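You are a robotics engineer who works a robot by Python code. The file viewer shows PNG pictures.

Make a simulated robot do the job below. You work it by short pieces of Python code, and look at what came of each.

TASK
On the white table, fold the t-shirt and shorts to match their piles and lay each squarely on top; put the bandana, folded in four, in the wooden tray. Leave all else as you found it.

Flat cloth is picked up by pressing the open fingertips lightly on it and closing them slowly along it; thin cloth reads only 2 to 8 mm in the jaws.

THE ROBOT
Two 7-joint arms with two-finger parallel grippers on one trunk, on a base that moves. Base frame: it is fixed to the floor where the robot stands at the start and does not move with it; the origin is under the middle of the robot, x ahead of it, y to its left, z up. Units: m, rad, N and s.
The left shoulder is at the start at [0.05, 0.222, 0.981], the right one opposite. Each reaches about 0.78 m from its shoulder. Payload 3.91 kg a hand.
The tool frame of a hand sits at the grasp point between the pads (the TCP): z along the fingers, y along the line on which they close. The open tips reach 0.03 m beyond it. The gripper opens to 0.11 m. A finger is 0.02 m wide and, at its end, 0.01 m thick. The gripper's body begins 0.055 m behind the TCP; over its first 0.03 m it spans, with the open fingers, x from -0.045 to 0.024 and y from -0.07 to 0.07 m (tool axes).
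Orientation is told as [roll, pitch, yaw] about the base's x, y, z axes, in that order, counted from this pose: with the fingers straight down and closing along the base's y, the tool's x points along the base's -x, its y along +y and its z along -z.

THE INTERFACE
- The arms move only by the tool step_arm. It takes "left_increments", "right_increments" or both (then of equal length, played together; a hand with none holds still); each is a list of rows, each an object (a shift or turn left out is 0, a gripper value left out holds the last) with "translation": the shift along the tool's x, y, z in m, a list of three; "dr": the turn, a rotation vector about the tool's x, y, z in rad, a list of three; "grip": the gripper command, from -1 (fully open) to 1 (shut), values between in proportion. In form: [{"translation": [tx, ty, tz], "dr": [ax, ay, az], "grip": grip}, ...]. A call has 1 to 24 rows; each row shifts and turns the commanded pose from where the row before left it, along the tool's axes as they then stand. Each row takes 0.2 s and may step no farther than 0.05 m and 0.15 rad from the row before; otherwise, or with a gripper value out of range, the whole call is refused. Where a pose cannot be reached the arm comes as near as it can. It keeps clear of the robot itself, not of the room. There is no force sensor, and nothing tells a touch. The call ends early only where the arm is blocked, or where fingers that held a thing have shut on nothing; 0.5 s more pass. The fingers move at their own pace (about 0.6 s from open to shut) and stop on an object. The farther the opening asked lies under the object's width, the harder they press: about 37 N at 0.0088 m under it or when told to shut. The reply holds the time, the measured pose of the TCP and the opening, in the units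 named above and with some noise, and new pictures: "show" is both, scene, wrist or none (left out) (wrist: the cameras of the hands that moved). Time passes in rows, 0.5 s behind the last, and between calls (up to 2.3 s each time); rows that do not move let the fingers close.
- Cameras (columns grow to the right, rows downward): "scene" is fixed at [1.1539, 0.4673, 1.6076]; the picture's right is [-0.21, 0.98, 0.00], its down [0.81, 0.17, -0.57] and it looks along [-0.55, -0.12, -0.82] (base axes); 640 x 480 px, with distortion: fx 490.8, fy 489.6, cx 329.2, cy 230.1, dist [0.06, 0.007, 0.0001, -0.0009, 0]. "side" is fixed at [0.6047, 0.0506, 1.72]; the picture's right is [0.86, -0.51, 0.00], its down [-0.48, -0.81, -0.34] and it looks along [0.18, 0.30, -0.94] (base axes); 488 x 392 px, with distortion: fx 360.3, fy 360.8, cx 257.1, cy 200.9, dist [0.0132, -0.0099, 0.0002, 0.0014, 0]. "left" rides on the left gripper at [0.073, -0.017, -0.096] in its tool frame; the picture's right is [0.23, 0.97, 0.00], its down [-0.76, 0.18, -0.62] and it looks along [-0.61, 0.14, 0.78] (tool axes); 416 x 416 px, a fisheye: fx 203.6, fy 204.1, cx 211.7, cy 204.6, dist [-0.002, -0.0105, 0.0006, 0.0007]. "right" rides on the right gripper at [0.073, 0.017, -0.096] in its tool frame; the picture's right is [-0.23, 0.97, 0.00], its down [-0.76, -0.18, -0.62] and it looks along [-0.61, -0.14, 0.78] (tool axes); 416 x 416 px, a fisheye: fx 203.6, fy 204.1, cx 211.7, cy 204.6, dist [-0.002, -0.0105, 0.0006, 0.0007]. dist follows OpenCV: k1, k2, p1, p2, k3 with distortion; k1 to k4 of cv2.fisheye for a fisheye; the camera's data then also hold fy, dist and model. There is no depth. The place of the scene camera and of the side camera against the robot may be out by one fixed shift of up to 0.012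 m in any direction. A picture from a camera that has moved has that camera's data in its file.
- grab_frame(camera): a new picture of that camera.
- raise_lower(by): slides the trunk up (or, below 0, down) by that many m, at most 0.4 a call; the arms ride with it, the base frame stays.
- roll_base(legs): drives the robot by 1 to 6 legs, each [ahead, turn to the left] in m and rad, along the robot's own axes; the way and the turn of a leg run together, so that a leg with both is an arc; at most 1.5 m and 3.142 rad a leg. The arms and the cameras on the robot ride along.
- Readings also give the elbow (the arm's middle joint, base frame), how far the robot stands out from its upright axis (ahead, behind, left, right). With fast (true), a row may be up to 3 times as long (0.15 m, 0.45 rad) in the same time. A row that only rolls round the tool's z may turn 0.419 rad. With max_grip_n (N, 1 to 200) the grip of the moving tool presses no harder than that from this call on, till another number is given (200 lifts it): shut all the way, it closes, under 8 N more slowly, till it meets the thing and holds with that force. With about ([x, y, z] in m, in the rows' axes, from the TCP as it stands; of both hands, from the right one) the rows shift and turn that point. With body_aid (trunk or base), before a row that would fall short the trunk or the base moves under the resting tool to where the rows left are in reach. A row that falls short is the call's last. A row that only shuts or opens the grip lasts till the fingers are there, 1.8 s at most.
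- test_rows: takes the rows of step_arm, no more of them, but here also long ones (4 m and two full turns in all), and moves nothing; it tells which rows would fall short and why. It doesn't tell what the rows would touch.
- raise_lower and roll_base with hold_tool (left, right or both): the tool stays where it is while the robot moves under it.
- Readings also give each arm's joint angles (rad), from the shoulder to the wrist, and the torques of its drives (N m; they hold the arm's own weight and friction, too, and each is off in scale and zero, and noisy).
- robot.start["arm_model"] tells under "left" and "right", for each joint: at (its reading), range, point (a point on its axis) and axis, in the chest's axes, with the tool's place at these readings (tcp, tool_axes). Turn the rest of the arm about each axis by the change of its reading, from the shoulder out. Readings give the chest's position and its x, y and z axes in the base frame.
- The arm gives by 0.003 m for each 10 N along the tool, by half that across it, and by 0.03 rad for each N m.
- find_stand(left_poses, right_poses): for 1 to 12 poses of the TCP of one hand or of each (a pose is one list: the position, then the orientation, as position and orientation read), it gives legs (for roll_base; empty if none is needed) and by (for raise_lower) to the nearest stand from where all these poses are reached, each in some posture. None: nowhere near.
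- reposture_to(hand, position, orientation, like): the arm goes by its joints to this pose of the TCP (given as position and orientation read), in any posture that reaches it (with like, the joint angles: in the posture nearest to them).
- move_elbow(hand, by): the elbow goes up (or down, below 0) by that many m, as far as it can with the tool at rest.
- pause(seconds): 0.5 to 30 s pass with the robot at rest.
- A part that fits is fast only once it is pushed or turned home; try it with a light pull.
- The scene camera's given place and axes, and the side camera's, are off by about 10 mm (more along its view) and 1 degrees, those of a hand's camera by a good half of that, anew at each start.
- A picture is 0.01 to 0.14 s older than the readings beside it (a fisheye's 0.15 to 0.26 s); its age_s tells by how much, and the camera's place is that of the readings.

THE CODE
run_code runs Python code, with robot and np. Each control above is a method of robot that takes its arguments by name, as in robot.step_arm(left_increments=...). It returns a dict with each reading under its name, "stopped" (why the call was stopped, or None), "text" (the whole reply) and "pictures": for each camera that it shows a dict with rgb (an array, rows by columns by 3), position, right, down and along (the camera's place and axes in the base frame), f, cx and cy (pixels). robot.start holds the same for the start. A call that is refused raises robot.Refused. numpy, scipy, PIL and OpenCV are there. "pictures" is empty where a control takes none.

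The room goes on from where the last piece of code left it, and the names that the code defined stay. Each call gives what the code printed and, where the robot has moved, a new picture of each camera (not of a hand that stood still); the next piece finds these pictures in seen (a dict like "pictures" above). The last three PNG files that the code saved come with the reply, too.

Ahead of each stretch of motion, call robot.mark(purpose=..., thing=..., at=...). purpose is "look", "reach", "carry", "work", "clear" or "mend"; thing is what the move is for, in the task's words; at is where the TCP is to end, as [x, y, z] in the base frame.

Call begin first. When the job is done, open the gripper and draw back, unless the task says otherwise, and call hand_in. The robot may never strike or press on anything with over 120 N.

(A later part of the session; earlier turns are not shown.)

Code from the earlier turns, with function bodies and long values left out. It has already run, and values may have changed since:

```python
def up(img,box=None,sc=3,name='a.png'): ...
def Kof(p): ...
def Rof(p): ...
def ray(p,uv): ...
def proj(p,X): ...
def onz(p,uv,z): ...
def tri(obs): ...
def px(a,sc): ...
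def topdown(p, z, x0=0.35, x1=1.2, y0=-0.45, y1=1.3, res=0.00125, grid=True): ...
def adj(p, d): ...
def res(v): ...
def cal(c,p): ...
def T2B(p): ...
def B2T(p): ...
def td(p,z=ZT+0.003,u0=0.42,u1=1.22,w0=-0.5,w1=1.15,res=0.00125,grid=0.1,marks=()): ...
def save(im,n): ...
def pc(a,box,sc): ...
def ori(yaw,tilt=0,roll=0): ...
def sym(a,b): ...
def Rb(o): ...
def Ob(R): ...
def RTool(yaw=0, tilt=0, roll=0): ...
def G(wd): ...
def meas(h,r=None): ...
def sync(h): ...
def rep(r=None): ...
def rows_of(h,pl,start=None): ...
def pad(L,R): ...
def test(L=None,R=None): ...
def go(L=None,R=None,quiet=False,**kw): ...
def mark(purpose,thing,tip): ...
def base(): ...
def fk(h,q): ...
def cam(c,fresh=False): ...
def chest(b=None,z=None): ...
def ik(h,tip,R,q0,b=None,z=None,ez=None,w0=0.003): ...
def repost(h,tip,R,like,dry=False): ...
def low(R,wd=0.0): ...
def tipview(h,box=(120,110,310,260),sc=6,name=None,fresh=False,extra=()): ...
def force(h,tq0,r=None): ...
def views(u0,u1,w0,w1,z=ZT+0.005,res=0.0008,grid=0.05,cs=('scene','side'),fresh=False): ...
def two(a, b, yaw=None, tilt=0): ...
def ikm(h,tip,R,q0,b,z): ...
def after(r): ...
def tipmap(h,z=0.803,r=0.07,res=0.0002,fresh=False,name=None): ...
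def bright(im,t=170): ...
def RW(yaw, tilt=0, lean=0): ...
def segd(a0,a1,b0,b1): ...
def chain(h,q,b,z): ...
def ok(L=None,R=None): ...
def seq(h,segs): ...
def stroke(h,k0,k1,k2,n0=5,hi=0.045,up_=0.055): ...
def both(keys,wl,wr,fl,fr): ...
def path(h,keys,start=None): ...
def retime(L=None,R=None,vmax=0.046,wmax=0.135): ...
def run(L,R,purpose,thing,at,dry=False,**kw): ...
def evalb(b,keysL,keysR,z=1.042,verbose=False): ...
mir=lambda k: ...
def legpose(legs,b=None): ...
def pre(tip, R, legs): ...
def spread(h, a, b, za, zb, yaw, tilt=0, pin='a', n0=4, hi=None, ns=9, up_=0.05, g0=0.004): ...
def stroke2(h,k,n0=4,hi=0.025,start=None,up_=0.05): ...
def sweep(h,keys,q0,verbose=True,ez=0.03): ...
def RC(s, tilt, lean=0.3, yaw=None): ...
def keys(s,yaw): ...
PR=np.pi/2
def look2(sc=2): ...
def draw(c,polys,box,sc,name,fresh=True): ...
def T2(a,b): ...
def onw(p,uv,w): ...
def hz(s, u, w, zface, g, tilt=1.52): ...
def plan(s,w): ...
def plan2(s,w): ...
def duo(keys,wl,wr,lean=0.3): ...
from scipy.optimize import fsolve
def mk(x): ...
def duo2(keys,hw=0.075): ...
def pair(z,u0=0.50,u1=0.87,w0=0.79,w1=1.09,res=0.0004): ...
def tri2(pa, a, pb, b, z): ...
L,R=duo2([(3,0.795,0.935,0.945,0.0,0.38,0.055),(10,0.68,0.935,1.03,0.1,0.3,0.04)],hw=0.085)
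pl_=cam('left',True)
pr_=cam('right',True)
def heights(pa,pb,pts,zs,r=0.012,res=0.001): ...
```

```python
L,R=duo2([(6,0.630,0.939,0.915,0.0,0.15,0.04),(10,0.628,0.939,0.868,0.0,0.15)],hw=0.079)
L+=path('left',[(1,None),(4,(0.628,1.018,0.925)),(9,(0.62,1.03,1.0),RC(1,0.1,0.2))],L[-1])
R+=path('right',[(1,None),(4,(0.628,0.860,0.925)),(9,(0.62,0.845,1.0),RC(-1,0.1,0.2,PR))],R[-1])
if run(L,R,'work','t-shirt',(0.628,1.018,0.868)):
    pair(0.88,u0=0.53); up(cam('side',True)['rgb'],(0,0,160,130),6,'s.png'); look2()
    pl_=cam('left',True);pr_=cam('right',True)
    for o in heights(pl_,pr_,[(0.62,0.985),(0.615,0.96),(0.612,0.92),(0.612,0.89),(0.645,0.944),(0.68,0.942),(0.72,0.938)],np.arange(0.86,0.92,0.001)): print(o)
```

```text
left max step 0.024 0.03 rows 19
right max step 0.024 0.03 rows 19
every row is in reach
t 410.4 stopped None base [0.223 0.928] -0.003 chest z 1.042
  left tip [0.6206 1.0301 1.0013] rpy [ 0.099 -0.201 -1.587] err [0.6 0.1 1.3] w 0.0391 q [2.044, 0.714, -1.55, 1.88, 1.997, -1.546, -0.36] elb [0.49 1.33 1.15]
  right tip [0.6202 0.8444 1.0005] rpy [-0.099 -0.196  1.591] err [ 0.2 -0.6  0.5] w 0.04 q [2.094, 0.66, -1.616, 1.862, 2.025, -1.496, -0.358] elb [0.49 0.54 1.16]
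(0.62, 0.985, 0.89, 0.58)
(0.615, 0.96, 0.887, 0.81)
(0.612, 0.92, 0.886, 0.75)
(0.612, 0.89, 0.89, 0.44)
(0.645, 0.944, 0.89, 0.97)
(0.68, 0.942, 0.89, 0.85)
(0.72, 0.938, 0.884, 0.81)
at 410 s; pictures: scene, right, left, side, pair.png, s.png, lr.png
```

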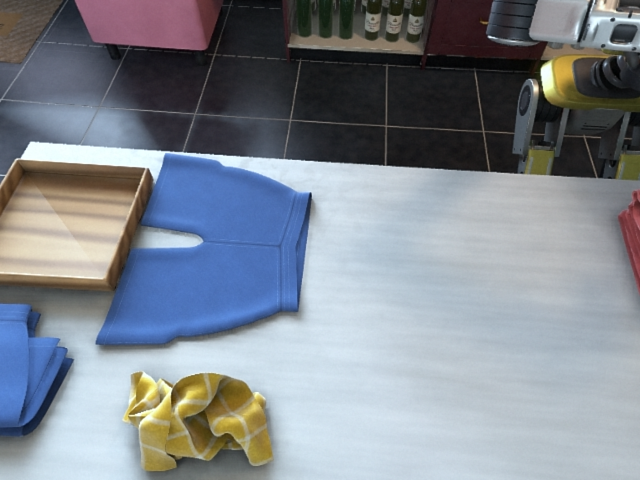

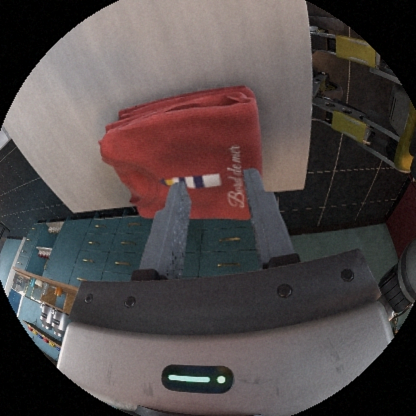

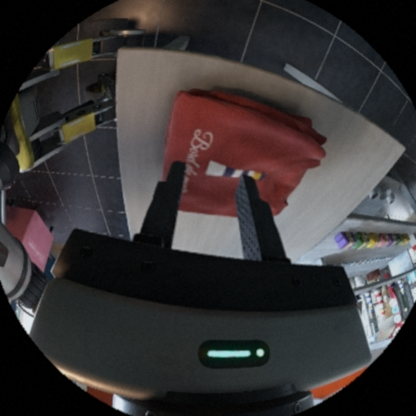

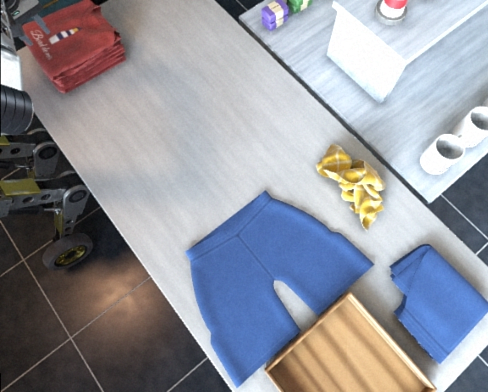

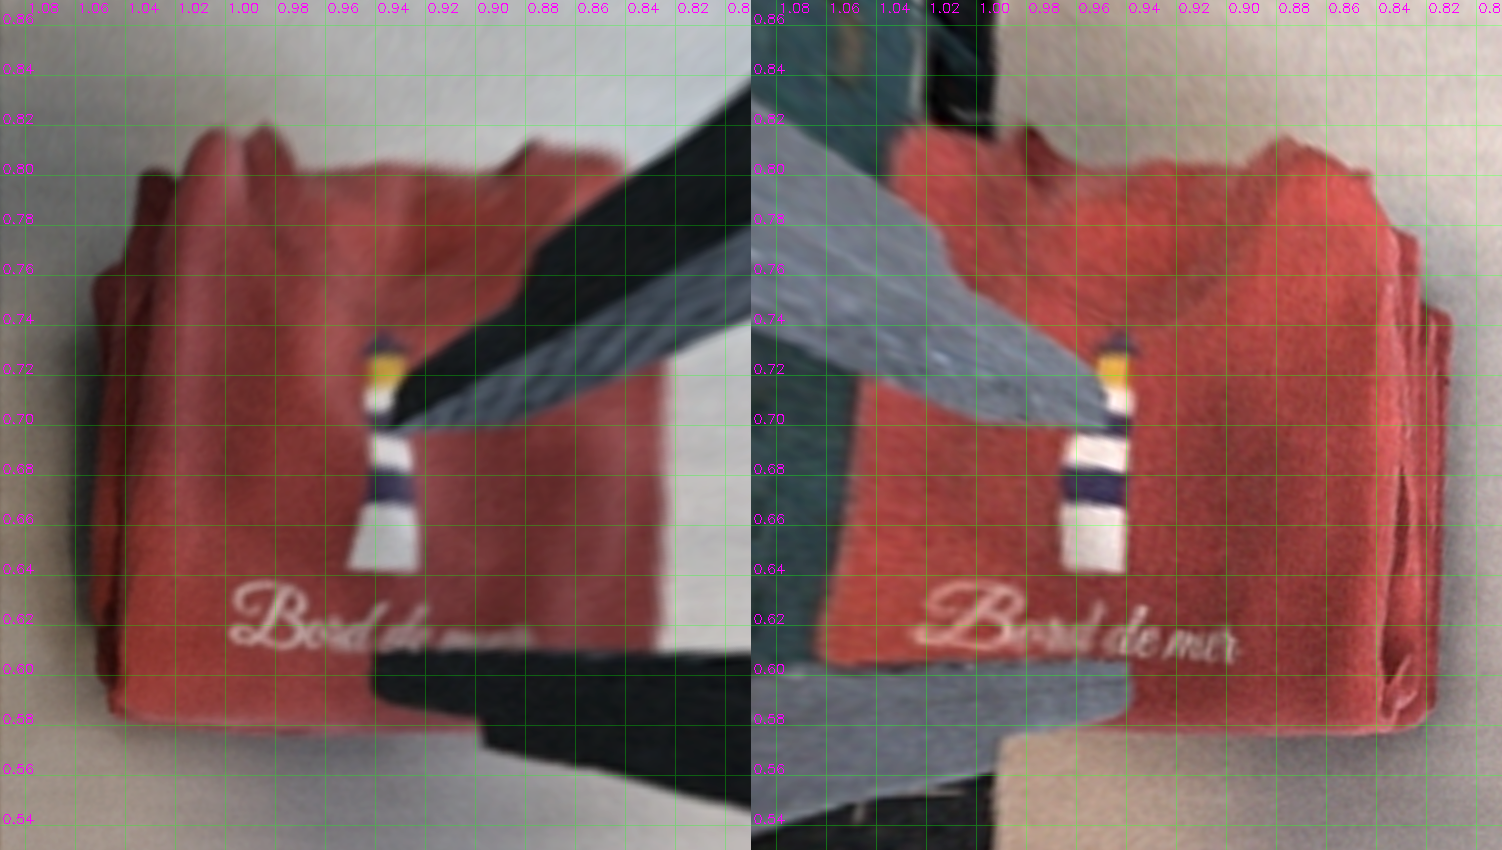

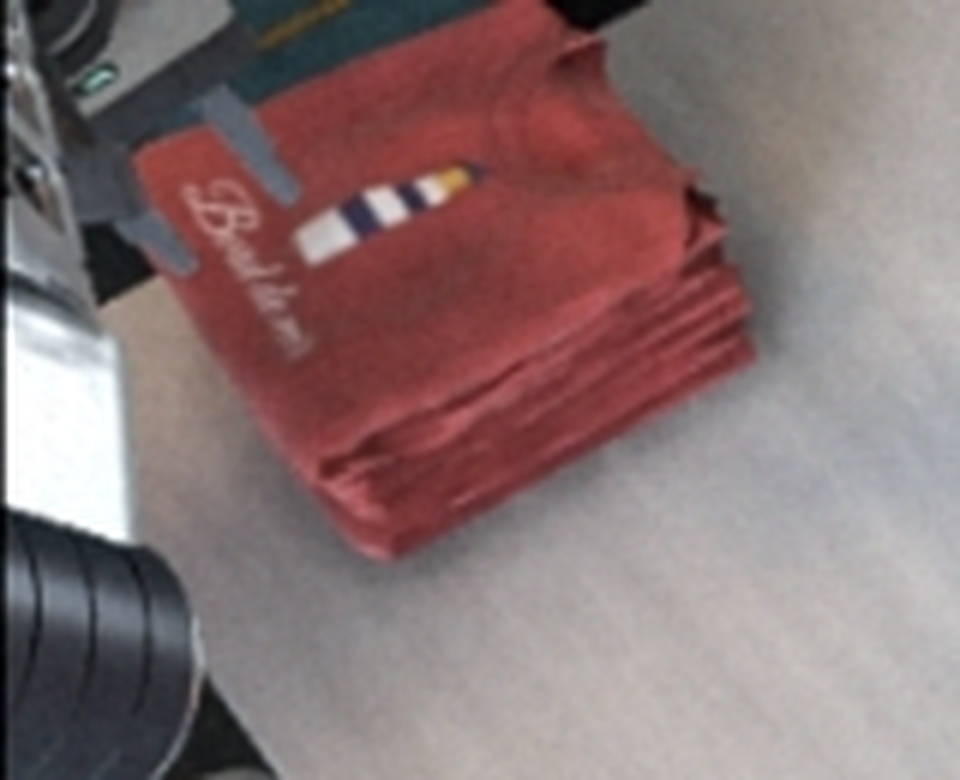

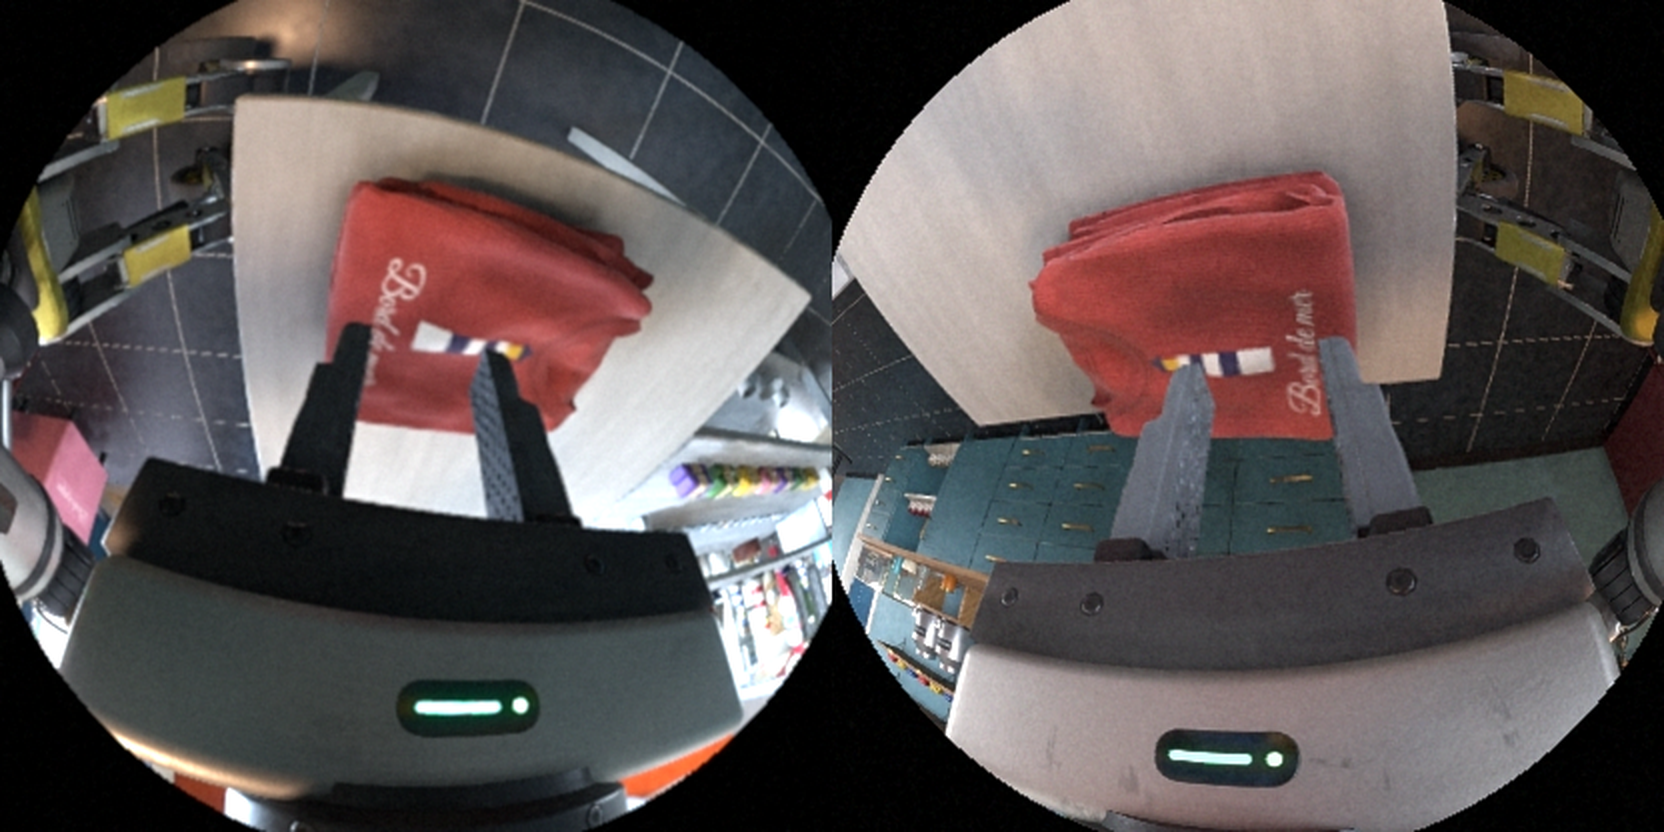

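```python
views(0.45,1.18,-0.45,0.30,z=0.805,res=0.0007,fresh=True)
a=td(cam('side',True),z=0.82,u0=0.83,u1=1.13,w0=-0.42,w1=-0.08,res=0.0004,grid=0.02);b=td(cam('scene',True),z=0.82,u0=0.83,u1=1.13,w0=-0.42,w1=-0.08,res=0.0004,grid=0.02)
save(np.hstack([a,b]),'pile.png')
```

```text
at 410 s; pictures: v_scene.png, v_side.png, pile.png
```

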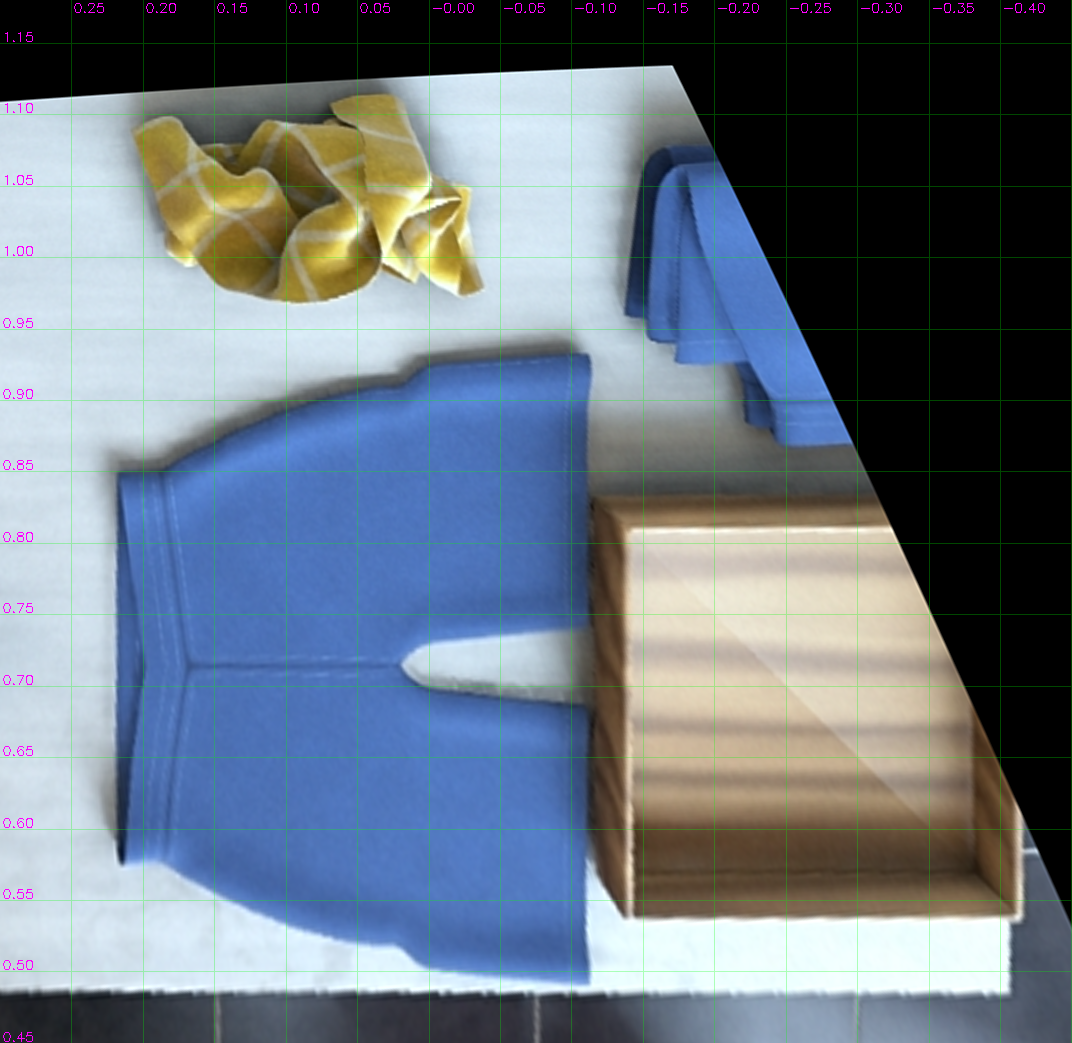

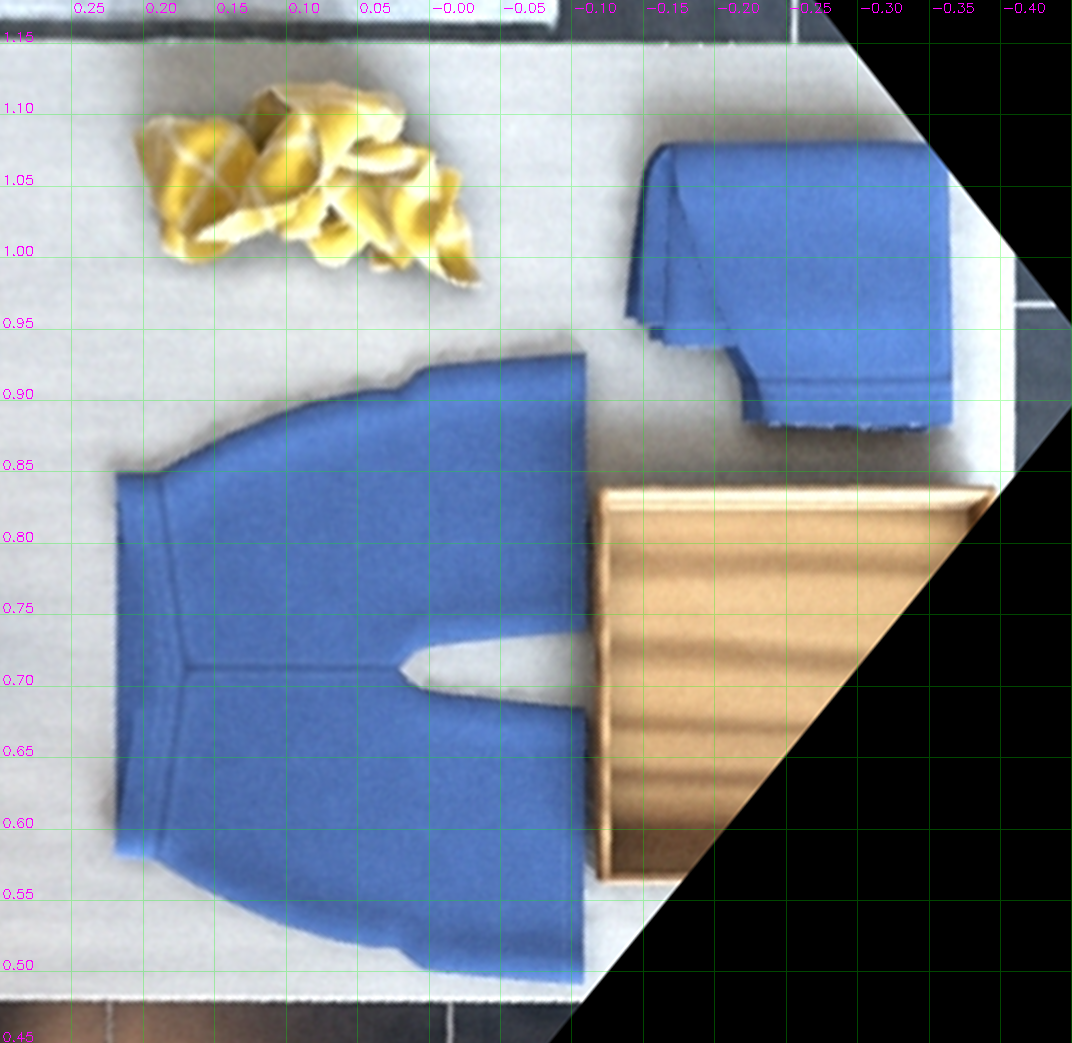

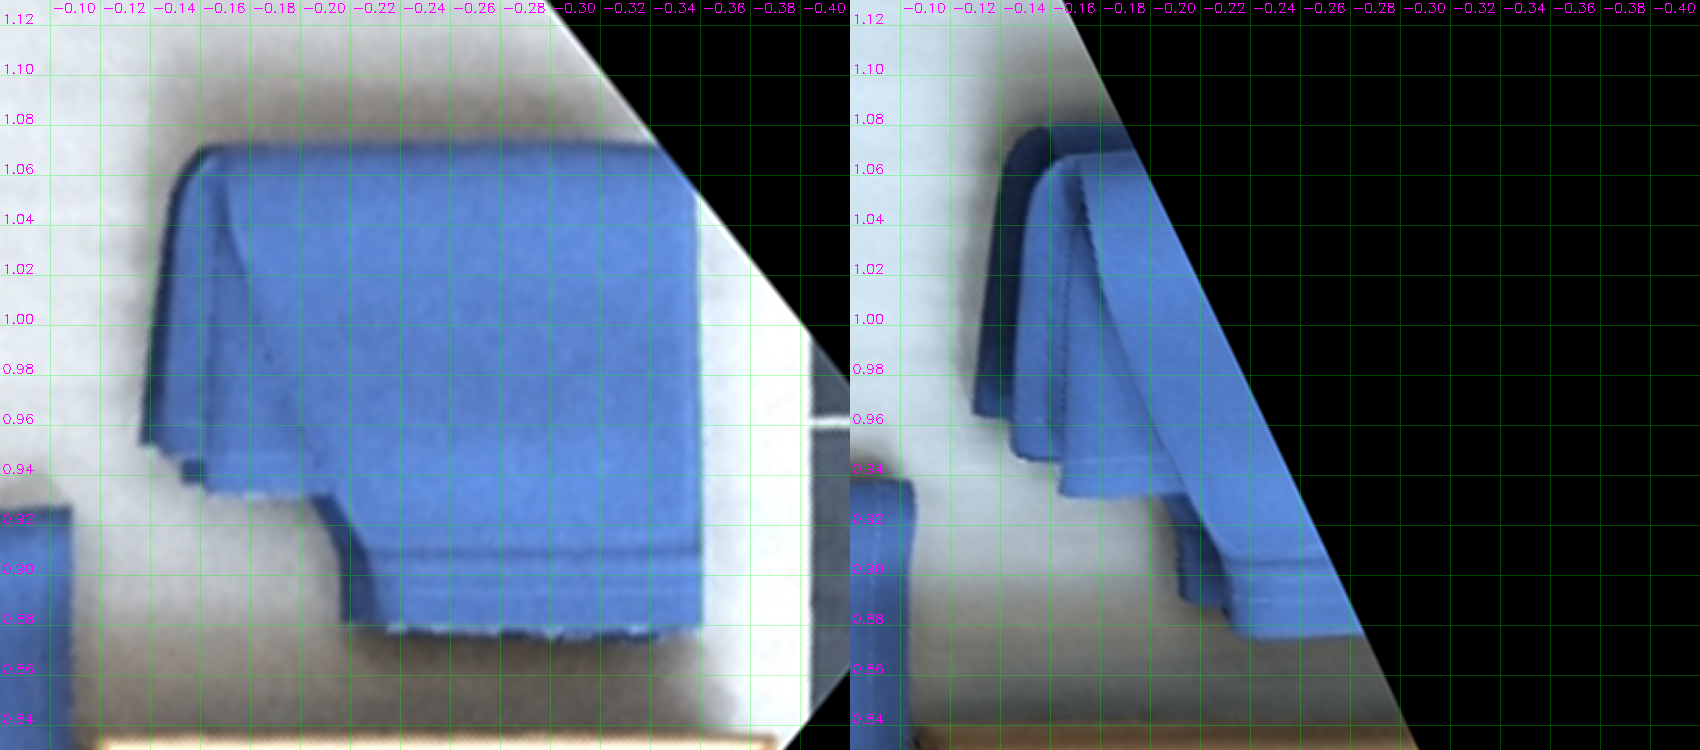

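```python
print([l for l in robot.start['text'].split('\n') if 'stands' in l])
p=cam('side',True)
save(bright(td(p,z=0.08,u0=-0.15,u1=0.6,w0=0.45,w1=1.35,res=0.001,grid=0.05),120),'a.png')
save(bright(td(cam('right',True),z=0.08,u0=-0.15,u1=0.6,w0=0.45,w1=1.35,res=0.001,grid=0.05),150),'b.png')
up(bright(cam('right',True)['rgb']),(280,0,416,200),5,'c.png')
```

```text
['stands out: [0.44, 0.29, 0.54, 0.29]']
at 410 s; pictures: a.png, b.png, c.png
```

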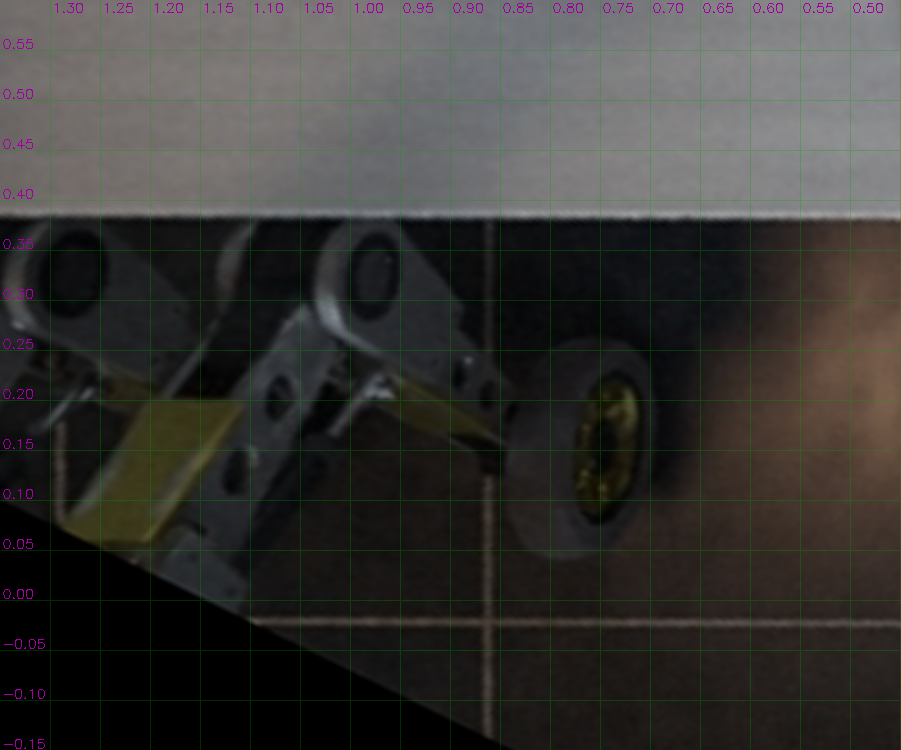

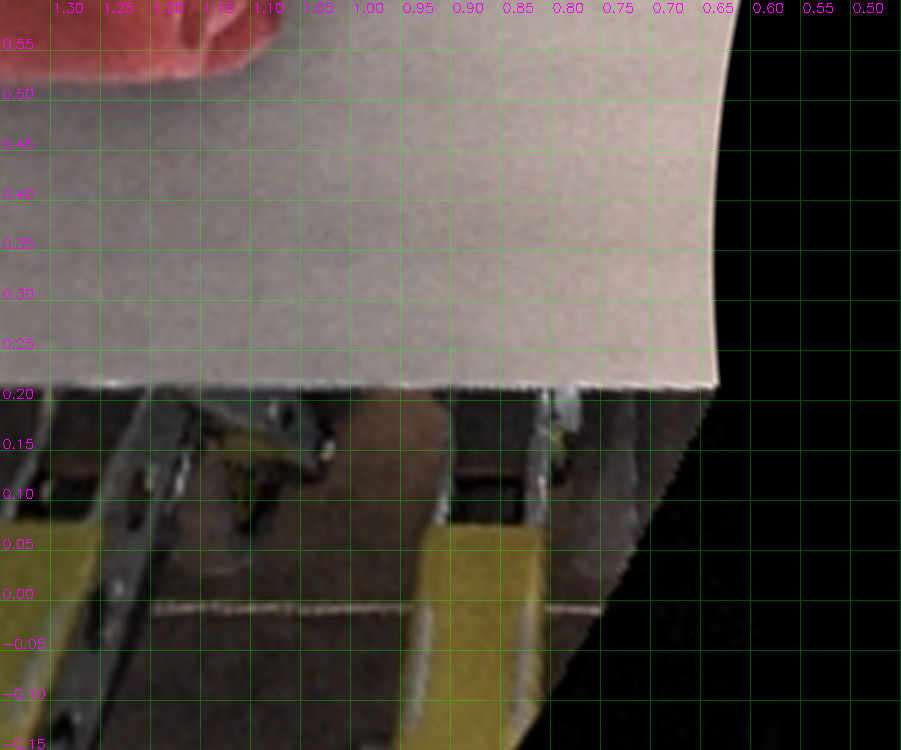

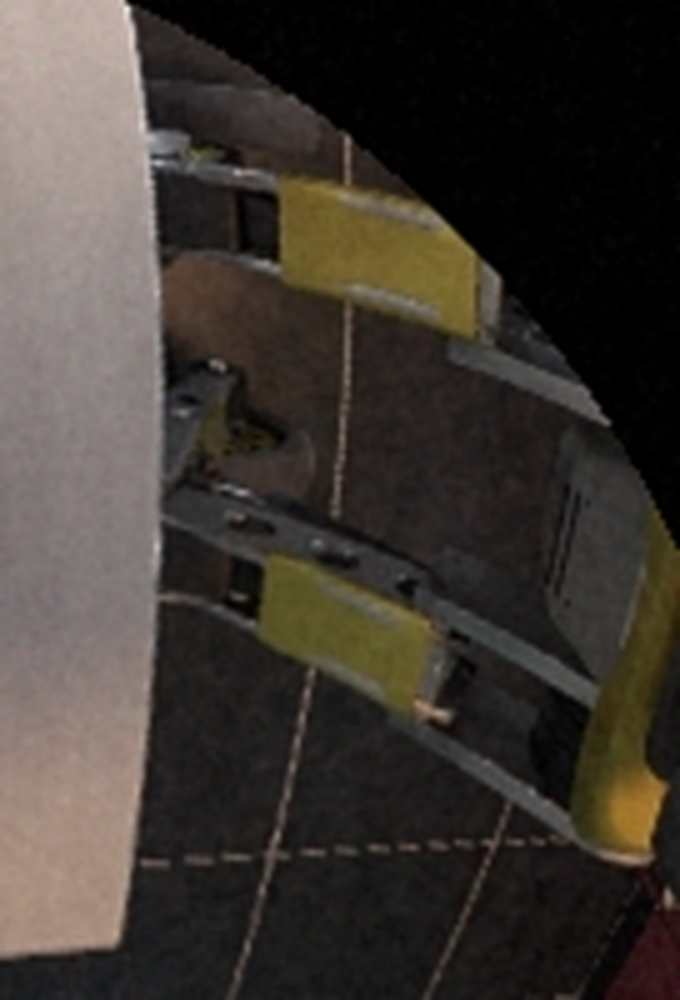

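```python
def mk(x): return [[0.0,x[0]],[x[1],0],[0.04,-x[0]+0.003]]
x=fsolve(lambda x:legpose(mk(x))[0]-np.array([0.24,-0.03]),[-1.55,0.9]); legs=[[float(a),float(b)] for a,b in mk(x)]
print(legs)
mark('reach','shorts',(0.51,-0.09,0.805))
r=robot.roll_base(legs=legs); print(r['stopped']); after(r)
look2()
```

```text
[[0.0, -1.5765487498389994], [0.932565634495025, 0.0], [0.04, 1.5795487498389993]]
None
t 423.0 stopped None base [ 0.279 -0.039] 0.057 chest z 1.0421
  left tip [0.668  0.0857 1.0011] rpy [ 0.1   -0.199 -1.524] err [0. 0. 0.] w 0.0391 q [2.04, 0.712, -1.546, 1.88, 1.995, -1.548, -0.36] elb [0.51 0.38 1.15]
  right tip [ 0.679  -0.0992  1.0005] rpy [-0.099 -0.194  1.654] err [0. 0. 0.] w 0.04 q [2.093, 0.658, -1.614, 1.862, 2.023, -1.497, -0.356] elb [ 0.56 -0.41  1.16]
at 423 s; pictures: scene, right, left, side, lr.png
```

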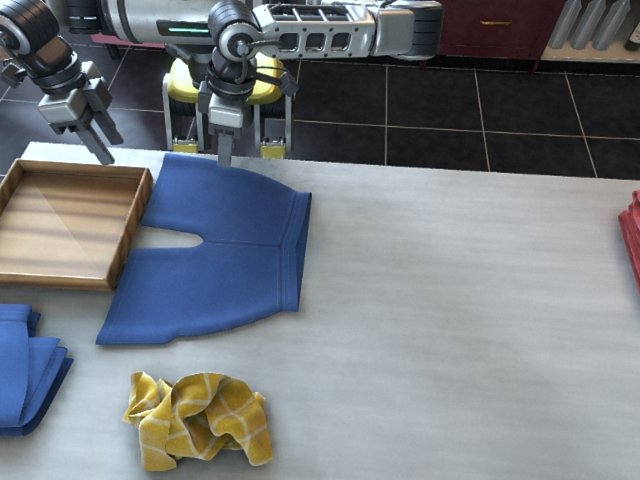

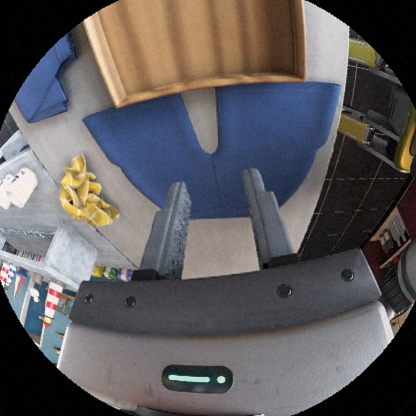

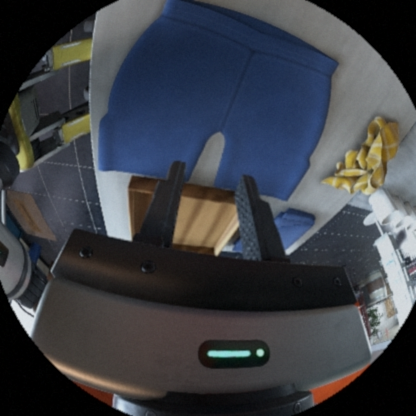

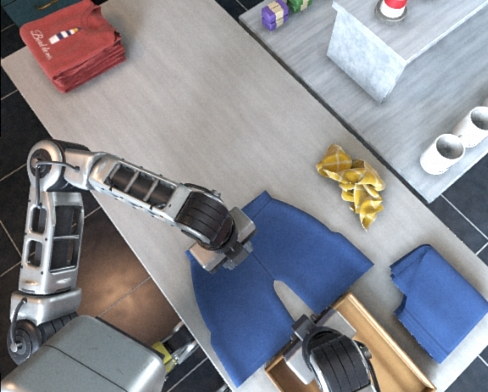

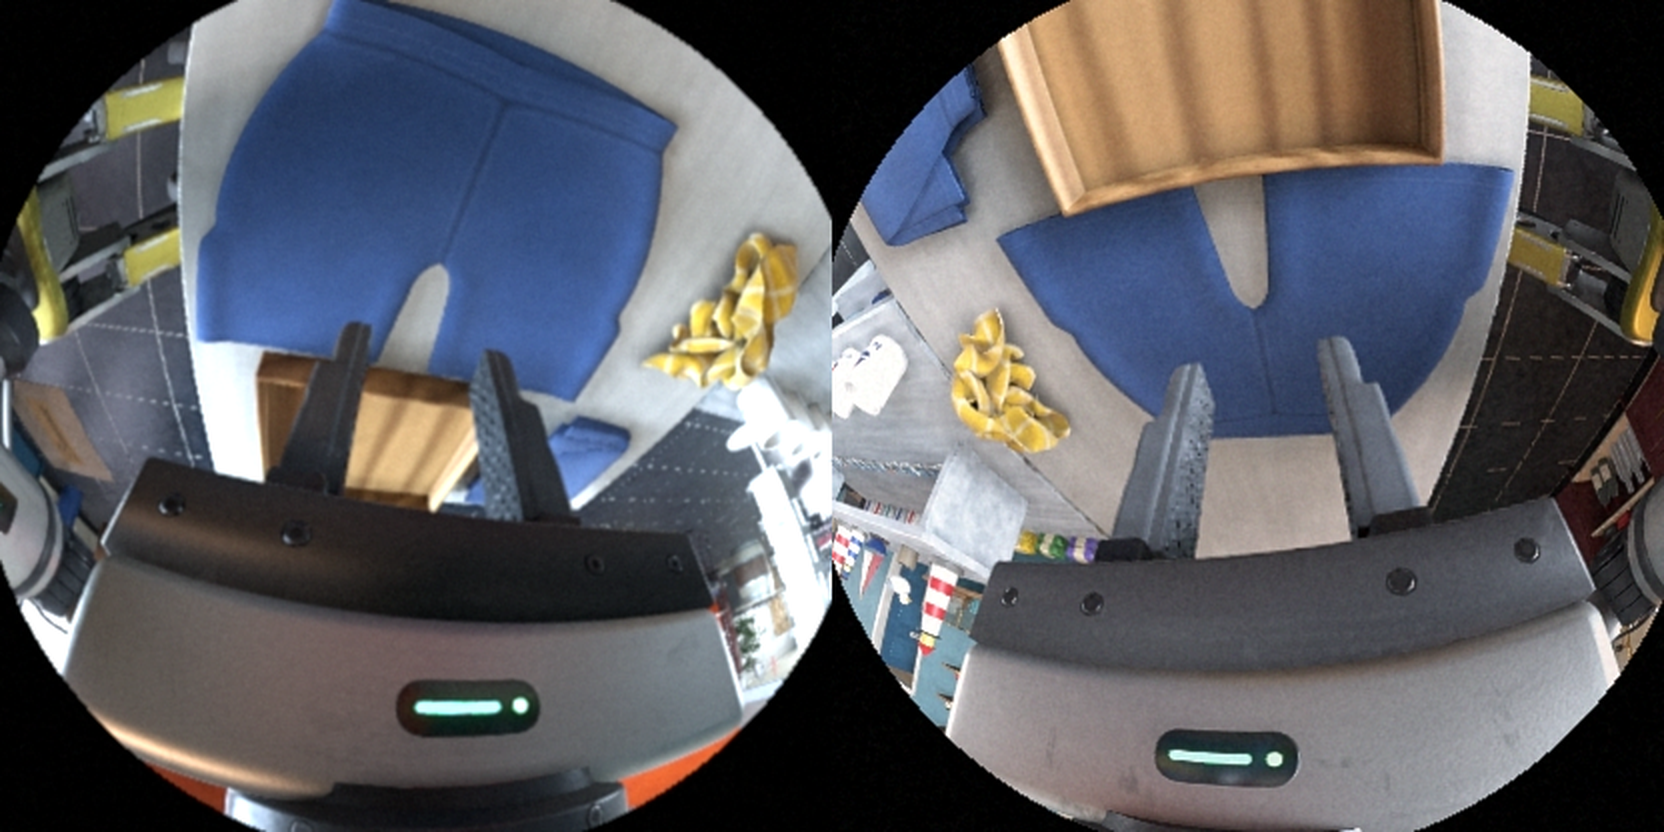

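```python
a=bright(td(cam('left',True),z=0.804,u0=0.46,u1=0.96,w0=-0.16,w1=0.26,res=0.0006,grid=0.02));b=bright(td(cam('right',True),z=0.804,u0=0.46,u1=0.96,w0=-0.16,w1=0.26,res=0.0006,grid=0.02))
save(np.hstack([a,b]),'pair.png')
RL0=RC(1,0,0.1);RR0=RC(-1,0,0.0,PR)
L=path('left',[(10,(0.597,0.198,0.845),RL0,0.036)])
R=path('right',[(5,(0.57,-0.088,0.93),None),(10,(0.512,-0.088,0.845),RR0,0.036)])
if run(L,R,'reach','shorts',(0.512,-0.088,0.80)):
    tipmap('left',z=0.806,r=0.06,res=0.00015,fresh=True); tipmap('right',z=0.806,r=0.06,res=0.00015,fresh=True)
```

```text
left max step 0.02 0.015 rows 10
right max step 0.029 0.046 rows 10
every row is in reach
t 425.9 stopped None base [ 0.279 -0.039] 0.057 chest z 1.0425
  left tip [0.5968 0.1983 0.8449] rpy [ 0.002 -0.105 -1.575] err [-0.2  0.3 -0.1] w 0.036 q [1.794, 1.161, -1.738, 2.262, 1.716, -1.452, -0.545] elb [0.43 0.46 1.07]
  right tip [ 0.5128 -0.0879  0.845 ] rpy [-0.005 -0.     1.568] err [0.8 0.1 0. ] w 0.037 q [1.995, 0.426, -1.815, 2.428, 1.782, -1.248, 0.41] elb [ 0.6  -0.35  1.15]
at 426 s; pictures: scene, right, left, side, pair.png, m_left.png, m_right.png
```

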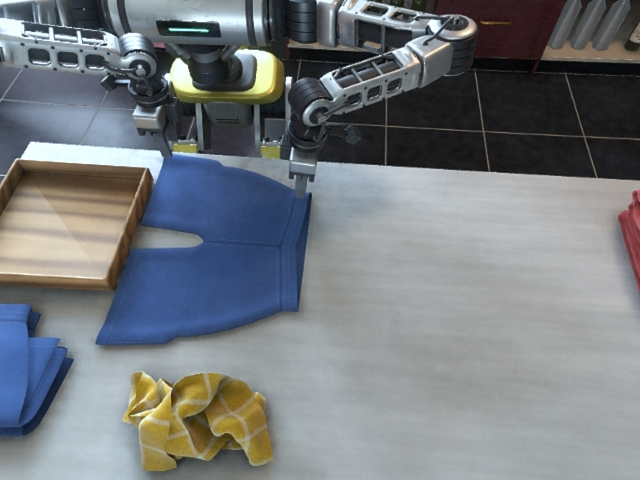

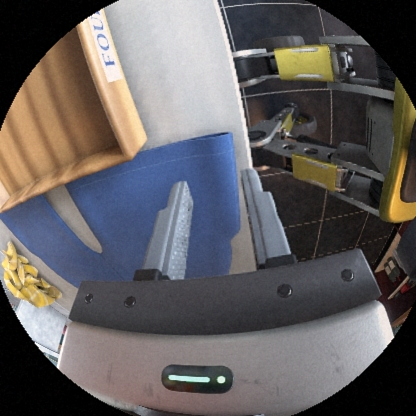

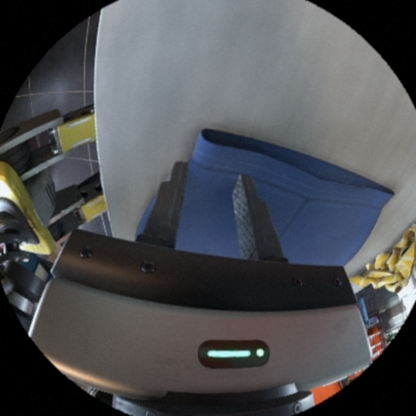

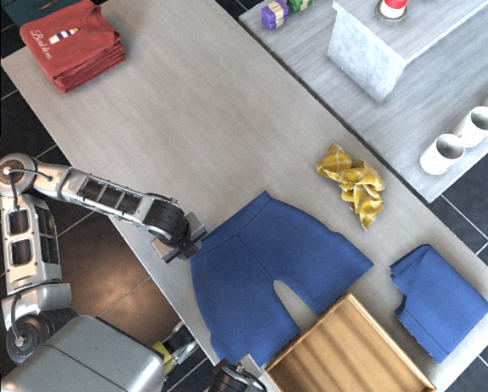

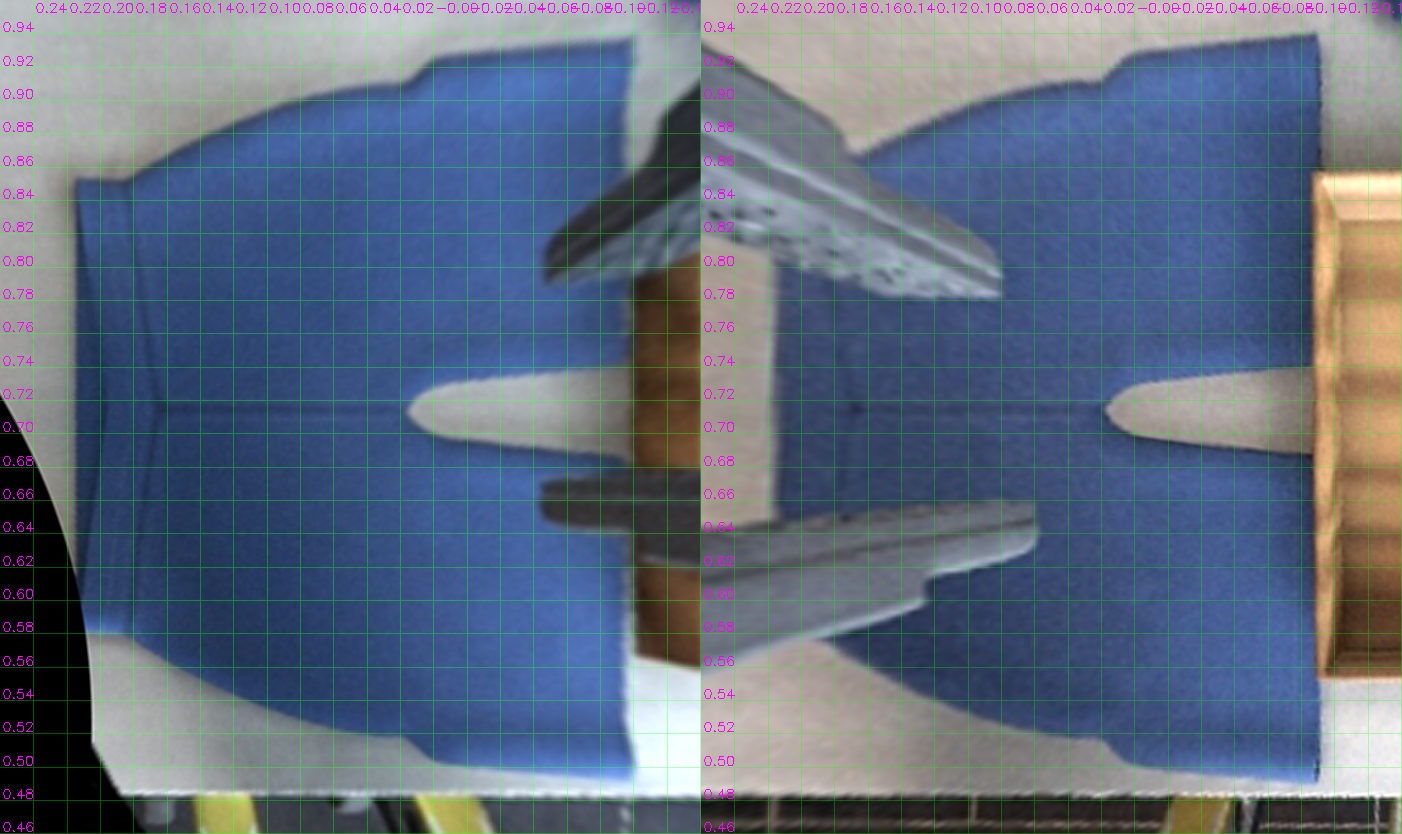

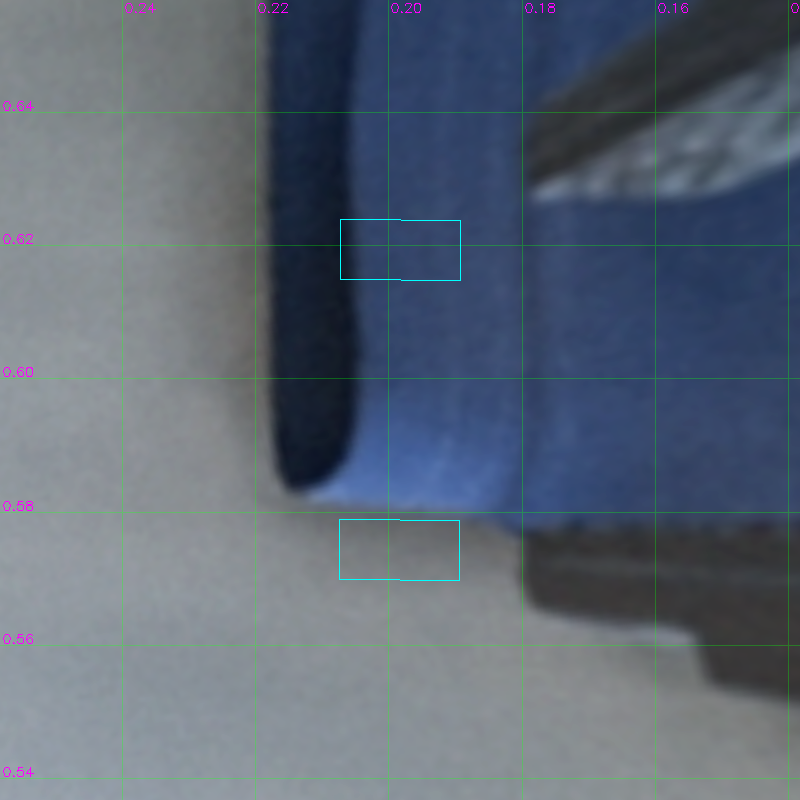

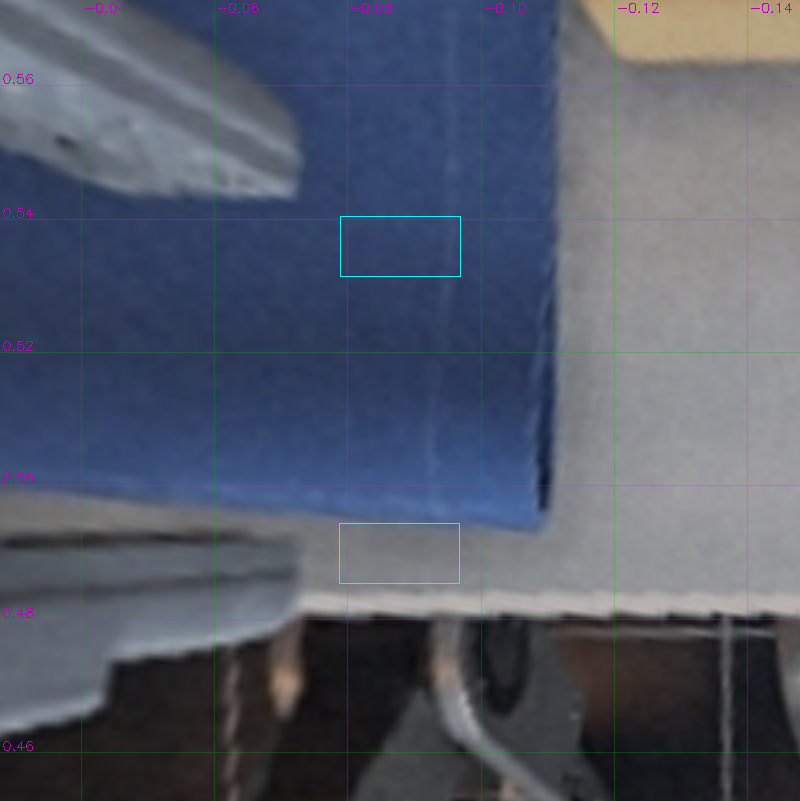

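```python
lo=low(RL0)
L=seq('left',[[(5,(0.5965,0.199,0.8002+lo))],[(1,None),(8,(0.6125,0.199,0.8002+lo),RL0,0.0),(10,None)]])
R=seq('right',[[(5,(0.5095,-0.090,0.8002))],[(1,None),(8,(0.5255,-0.090,0.8002),RR0,0.0),(10,None)]])
if run(L,R,'reach','shorts',(0.5255,-0.09,0.80)):
    a=bright(cam('left',True)['rgb'])[80:260,110:320];b=bright(cam('right',True)['rgb'])[80:260,110:320]; up(np.hstack([a,b]),None,4,'lr.png')
```

```text
left max step 0.009 0.0 rows 15
right max step 0.009 0.0 rows 15
every row is in reach
t 430.2 stopped None base [ 0.279 -0.039] 0.057 chest z 1.0431
  left tip [0.6118 0.1985 0.8039] rpy [ 0.003 -0.105 -1.575] err [-0.7 -0.5  2.7] w 0.0067 q [1.723, 1.119, -1.824, 2.201, 1.613, -1.349, -0.569] elb [0.44 0.45 1.06]
  right tip [ 0.5259 -0.0894  0.8023] rpy [-0.007  0.     1.572] err [0.4 0.6 2.1] w 0.0028 q [1.908, 0.408, -1.944, 2.395, 1.611, -1.19, 0.408] elb [ 0.61 -0.34  1.13]
at 430 s; pictures: scene, right, left, side, lr.png
```

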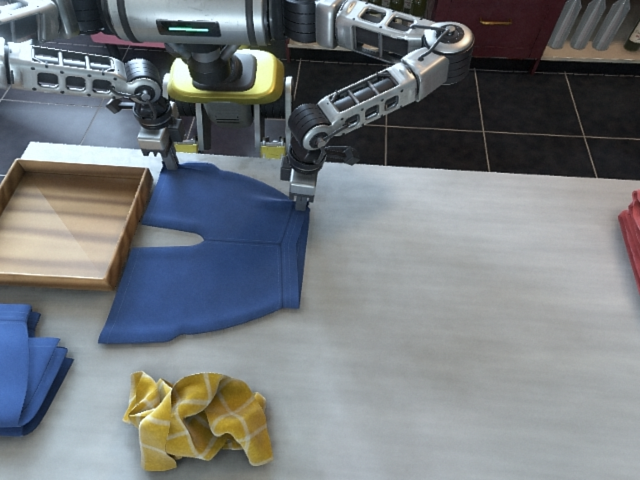

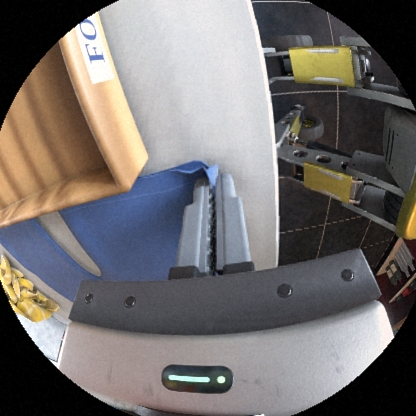

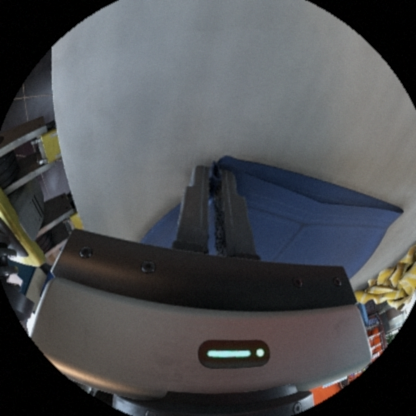

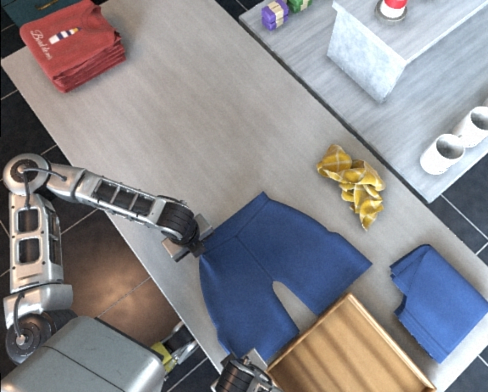

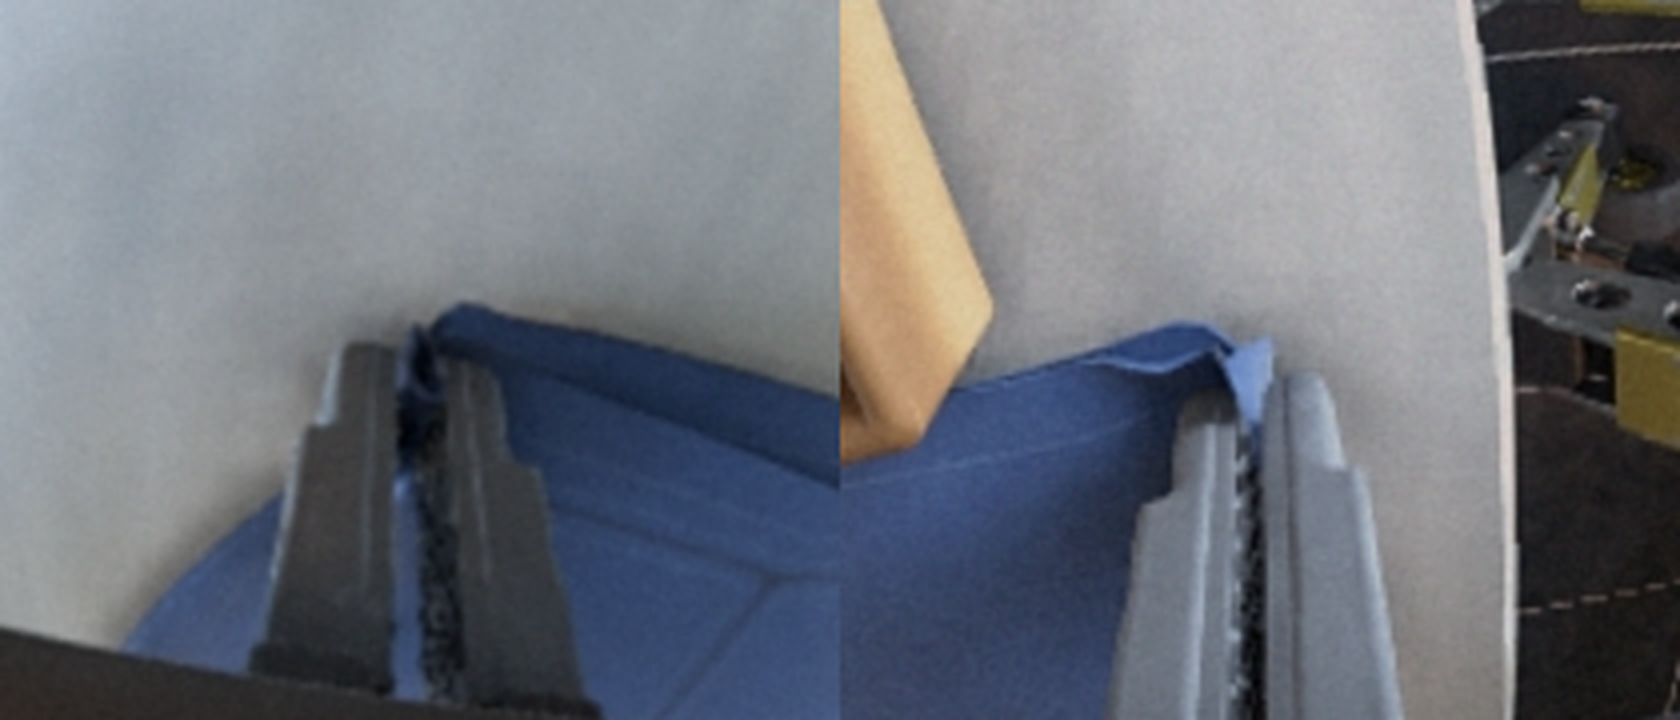

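```python
views(0.66,0.97,-0.16,0.28,z=0.804,res=0.0005,grid=0.02,fresh=True,cs=('scene',))
L=path('left',[(5,(0.636,0.201,0.845),RC(1,-0.05,0.12)),(11,(0.680,0.198,0.883),RC(1,-0.2,0.15))])
R=path('right',[(5,(0.578,-0.085,0.885),RC(-1,-0.05,0.08,PR)),(11,(0.680,-0.086,0.958),RC(-1,-0.2,0.15,PR))])
if run(L,R,'work','shorts',(0.90,-0.089,0.82)):
    r=robot.roll_base(legs=[[0.068,0.0]]); print(r['stopped']); after(r)
    look2(); up(cam('scene',True)['rgb'],(60,60,340,360),3.5,'s.png')
```

```text
left max step 0.011 0.025 rows 11
right max step 0.024 0.028 rows 11
every row is in reach
t 433.0 stopped None base [ 0.279 -0.039] 0.057 chest z 1.0421
  left tip [0.6797 0.1974 0.8827] rpy [-0.202 -0.148 -1.547] err [-0.3 -0.6 -0.3] w 0.0048 q [1.798, 0.878, -1.702, 1.705, 1.967, -1.635, -0.791] elb [0.5  0.41 1.09]
  right tip [ 0.681  -0.0856  0.9586] rpy [ 0.201 -0.15   1.539] err [1.  0.4 0.6] w 0.0027 q [1.983, 0.527, -1.693, 1.644, 2.171, -1.569, -0.382] elb [ 0.59 -0.37  1.15]
None
t 434.3 stopped None base [ 0.34  -0.035] 0.058 chest z 1.0421
  left tip [0.7469 0.2014 0.8829] rpy [-0.202 -0.148 -1.547] err [0. 0. 0.] w 0.0048 q [1.798, 0.878, -1.7, 1.705, 1.967, -1.637, -0.791] elb [0.57 0.42 1.09]
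  right tip [ 0.7478 -0.0816  0.9583] rpy [ 0.201 -0.148  1.539] err [0. 0. 0.] w 0.0027 q [1.983, 0.527, -1.693, 1.646, 2.171, -1.567, -0.38] elb [ 0.66 -0.37  1.15]
at 435 s; pictures: scene, right, left, side, v_scene.png, lr.png, s.png
```

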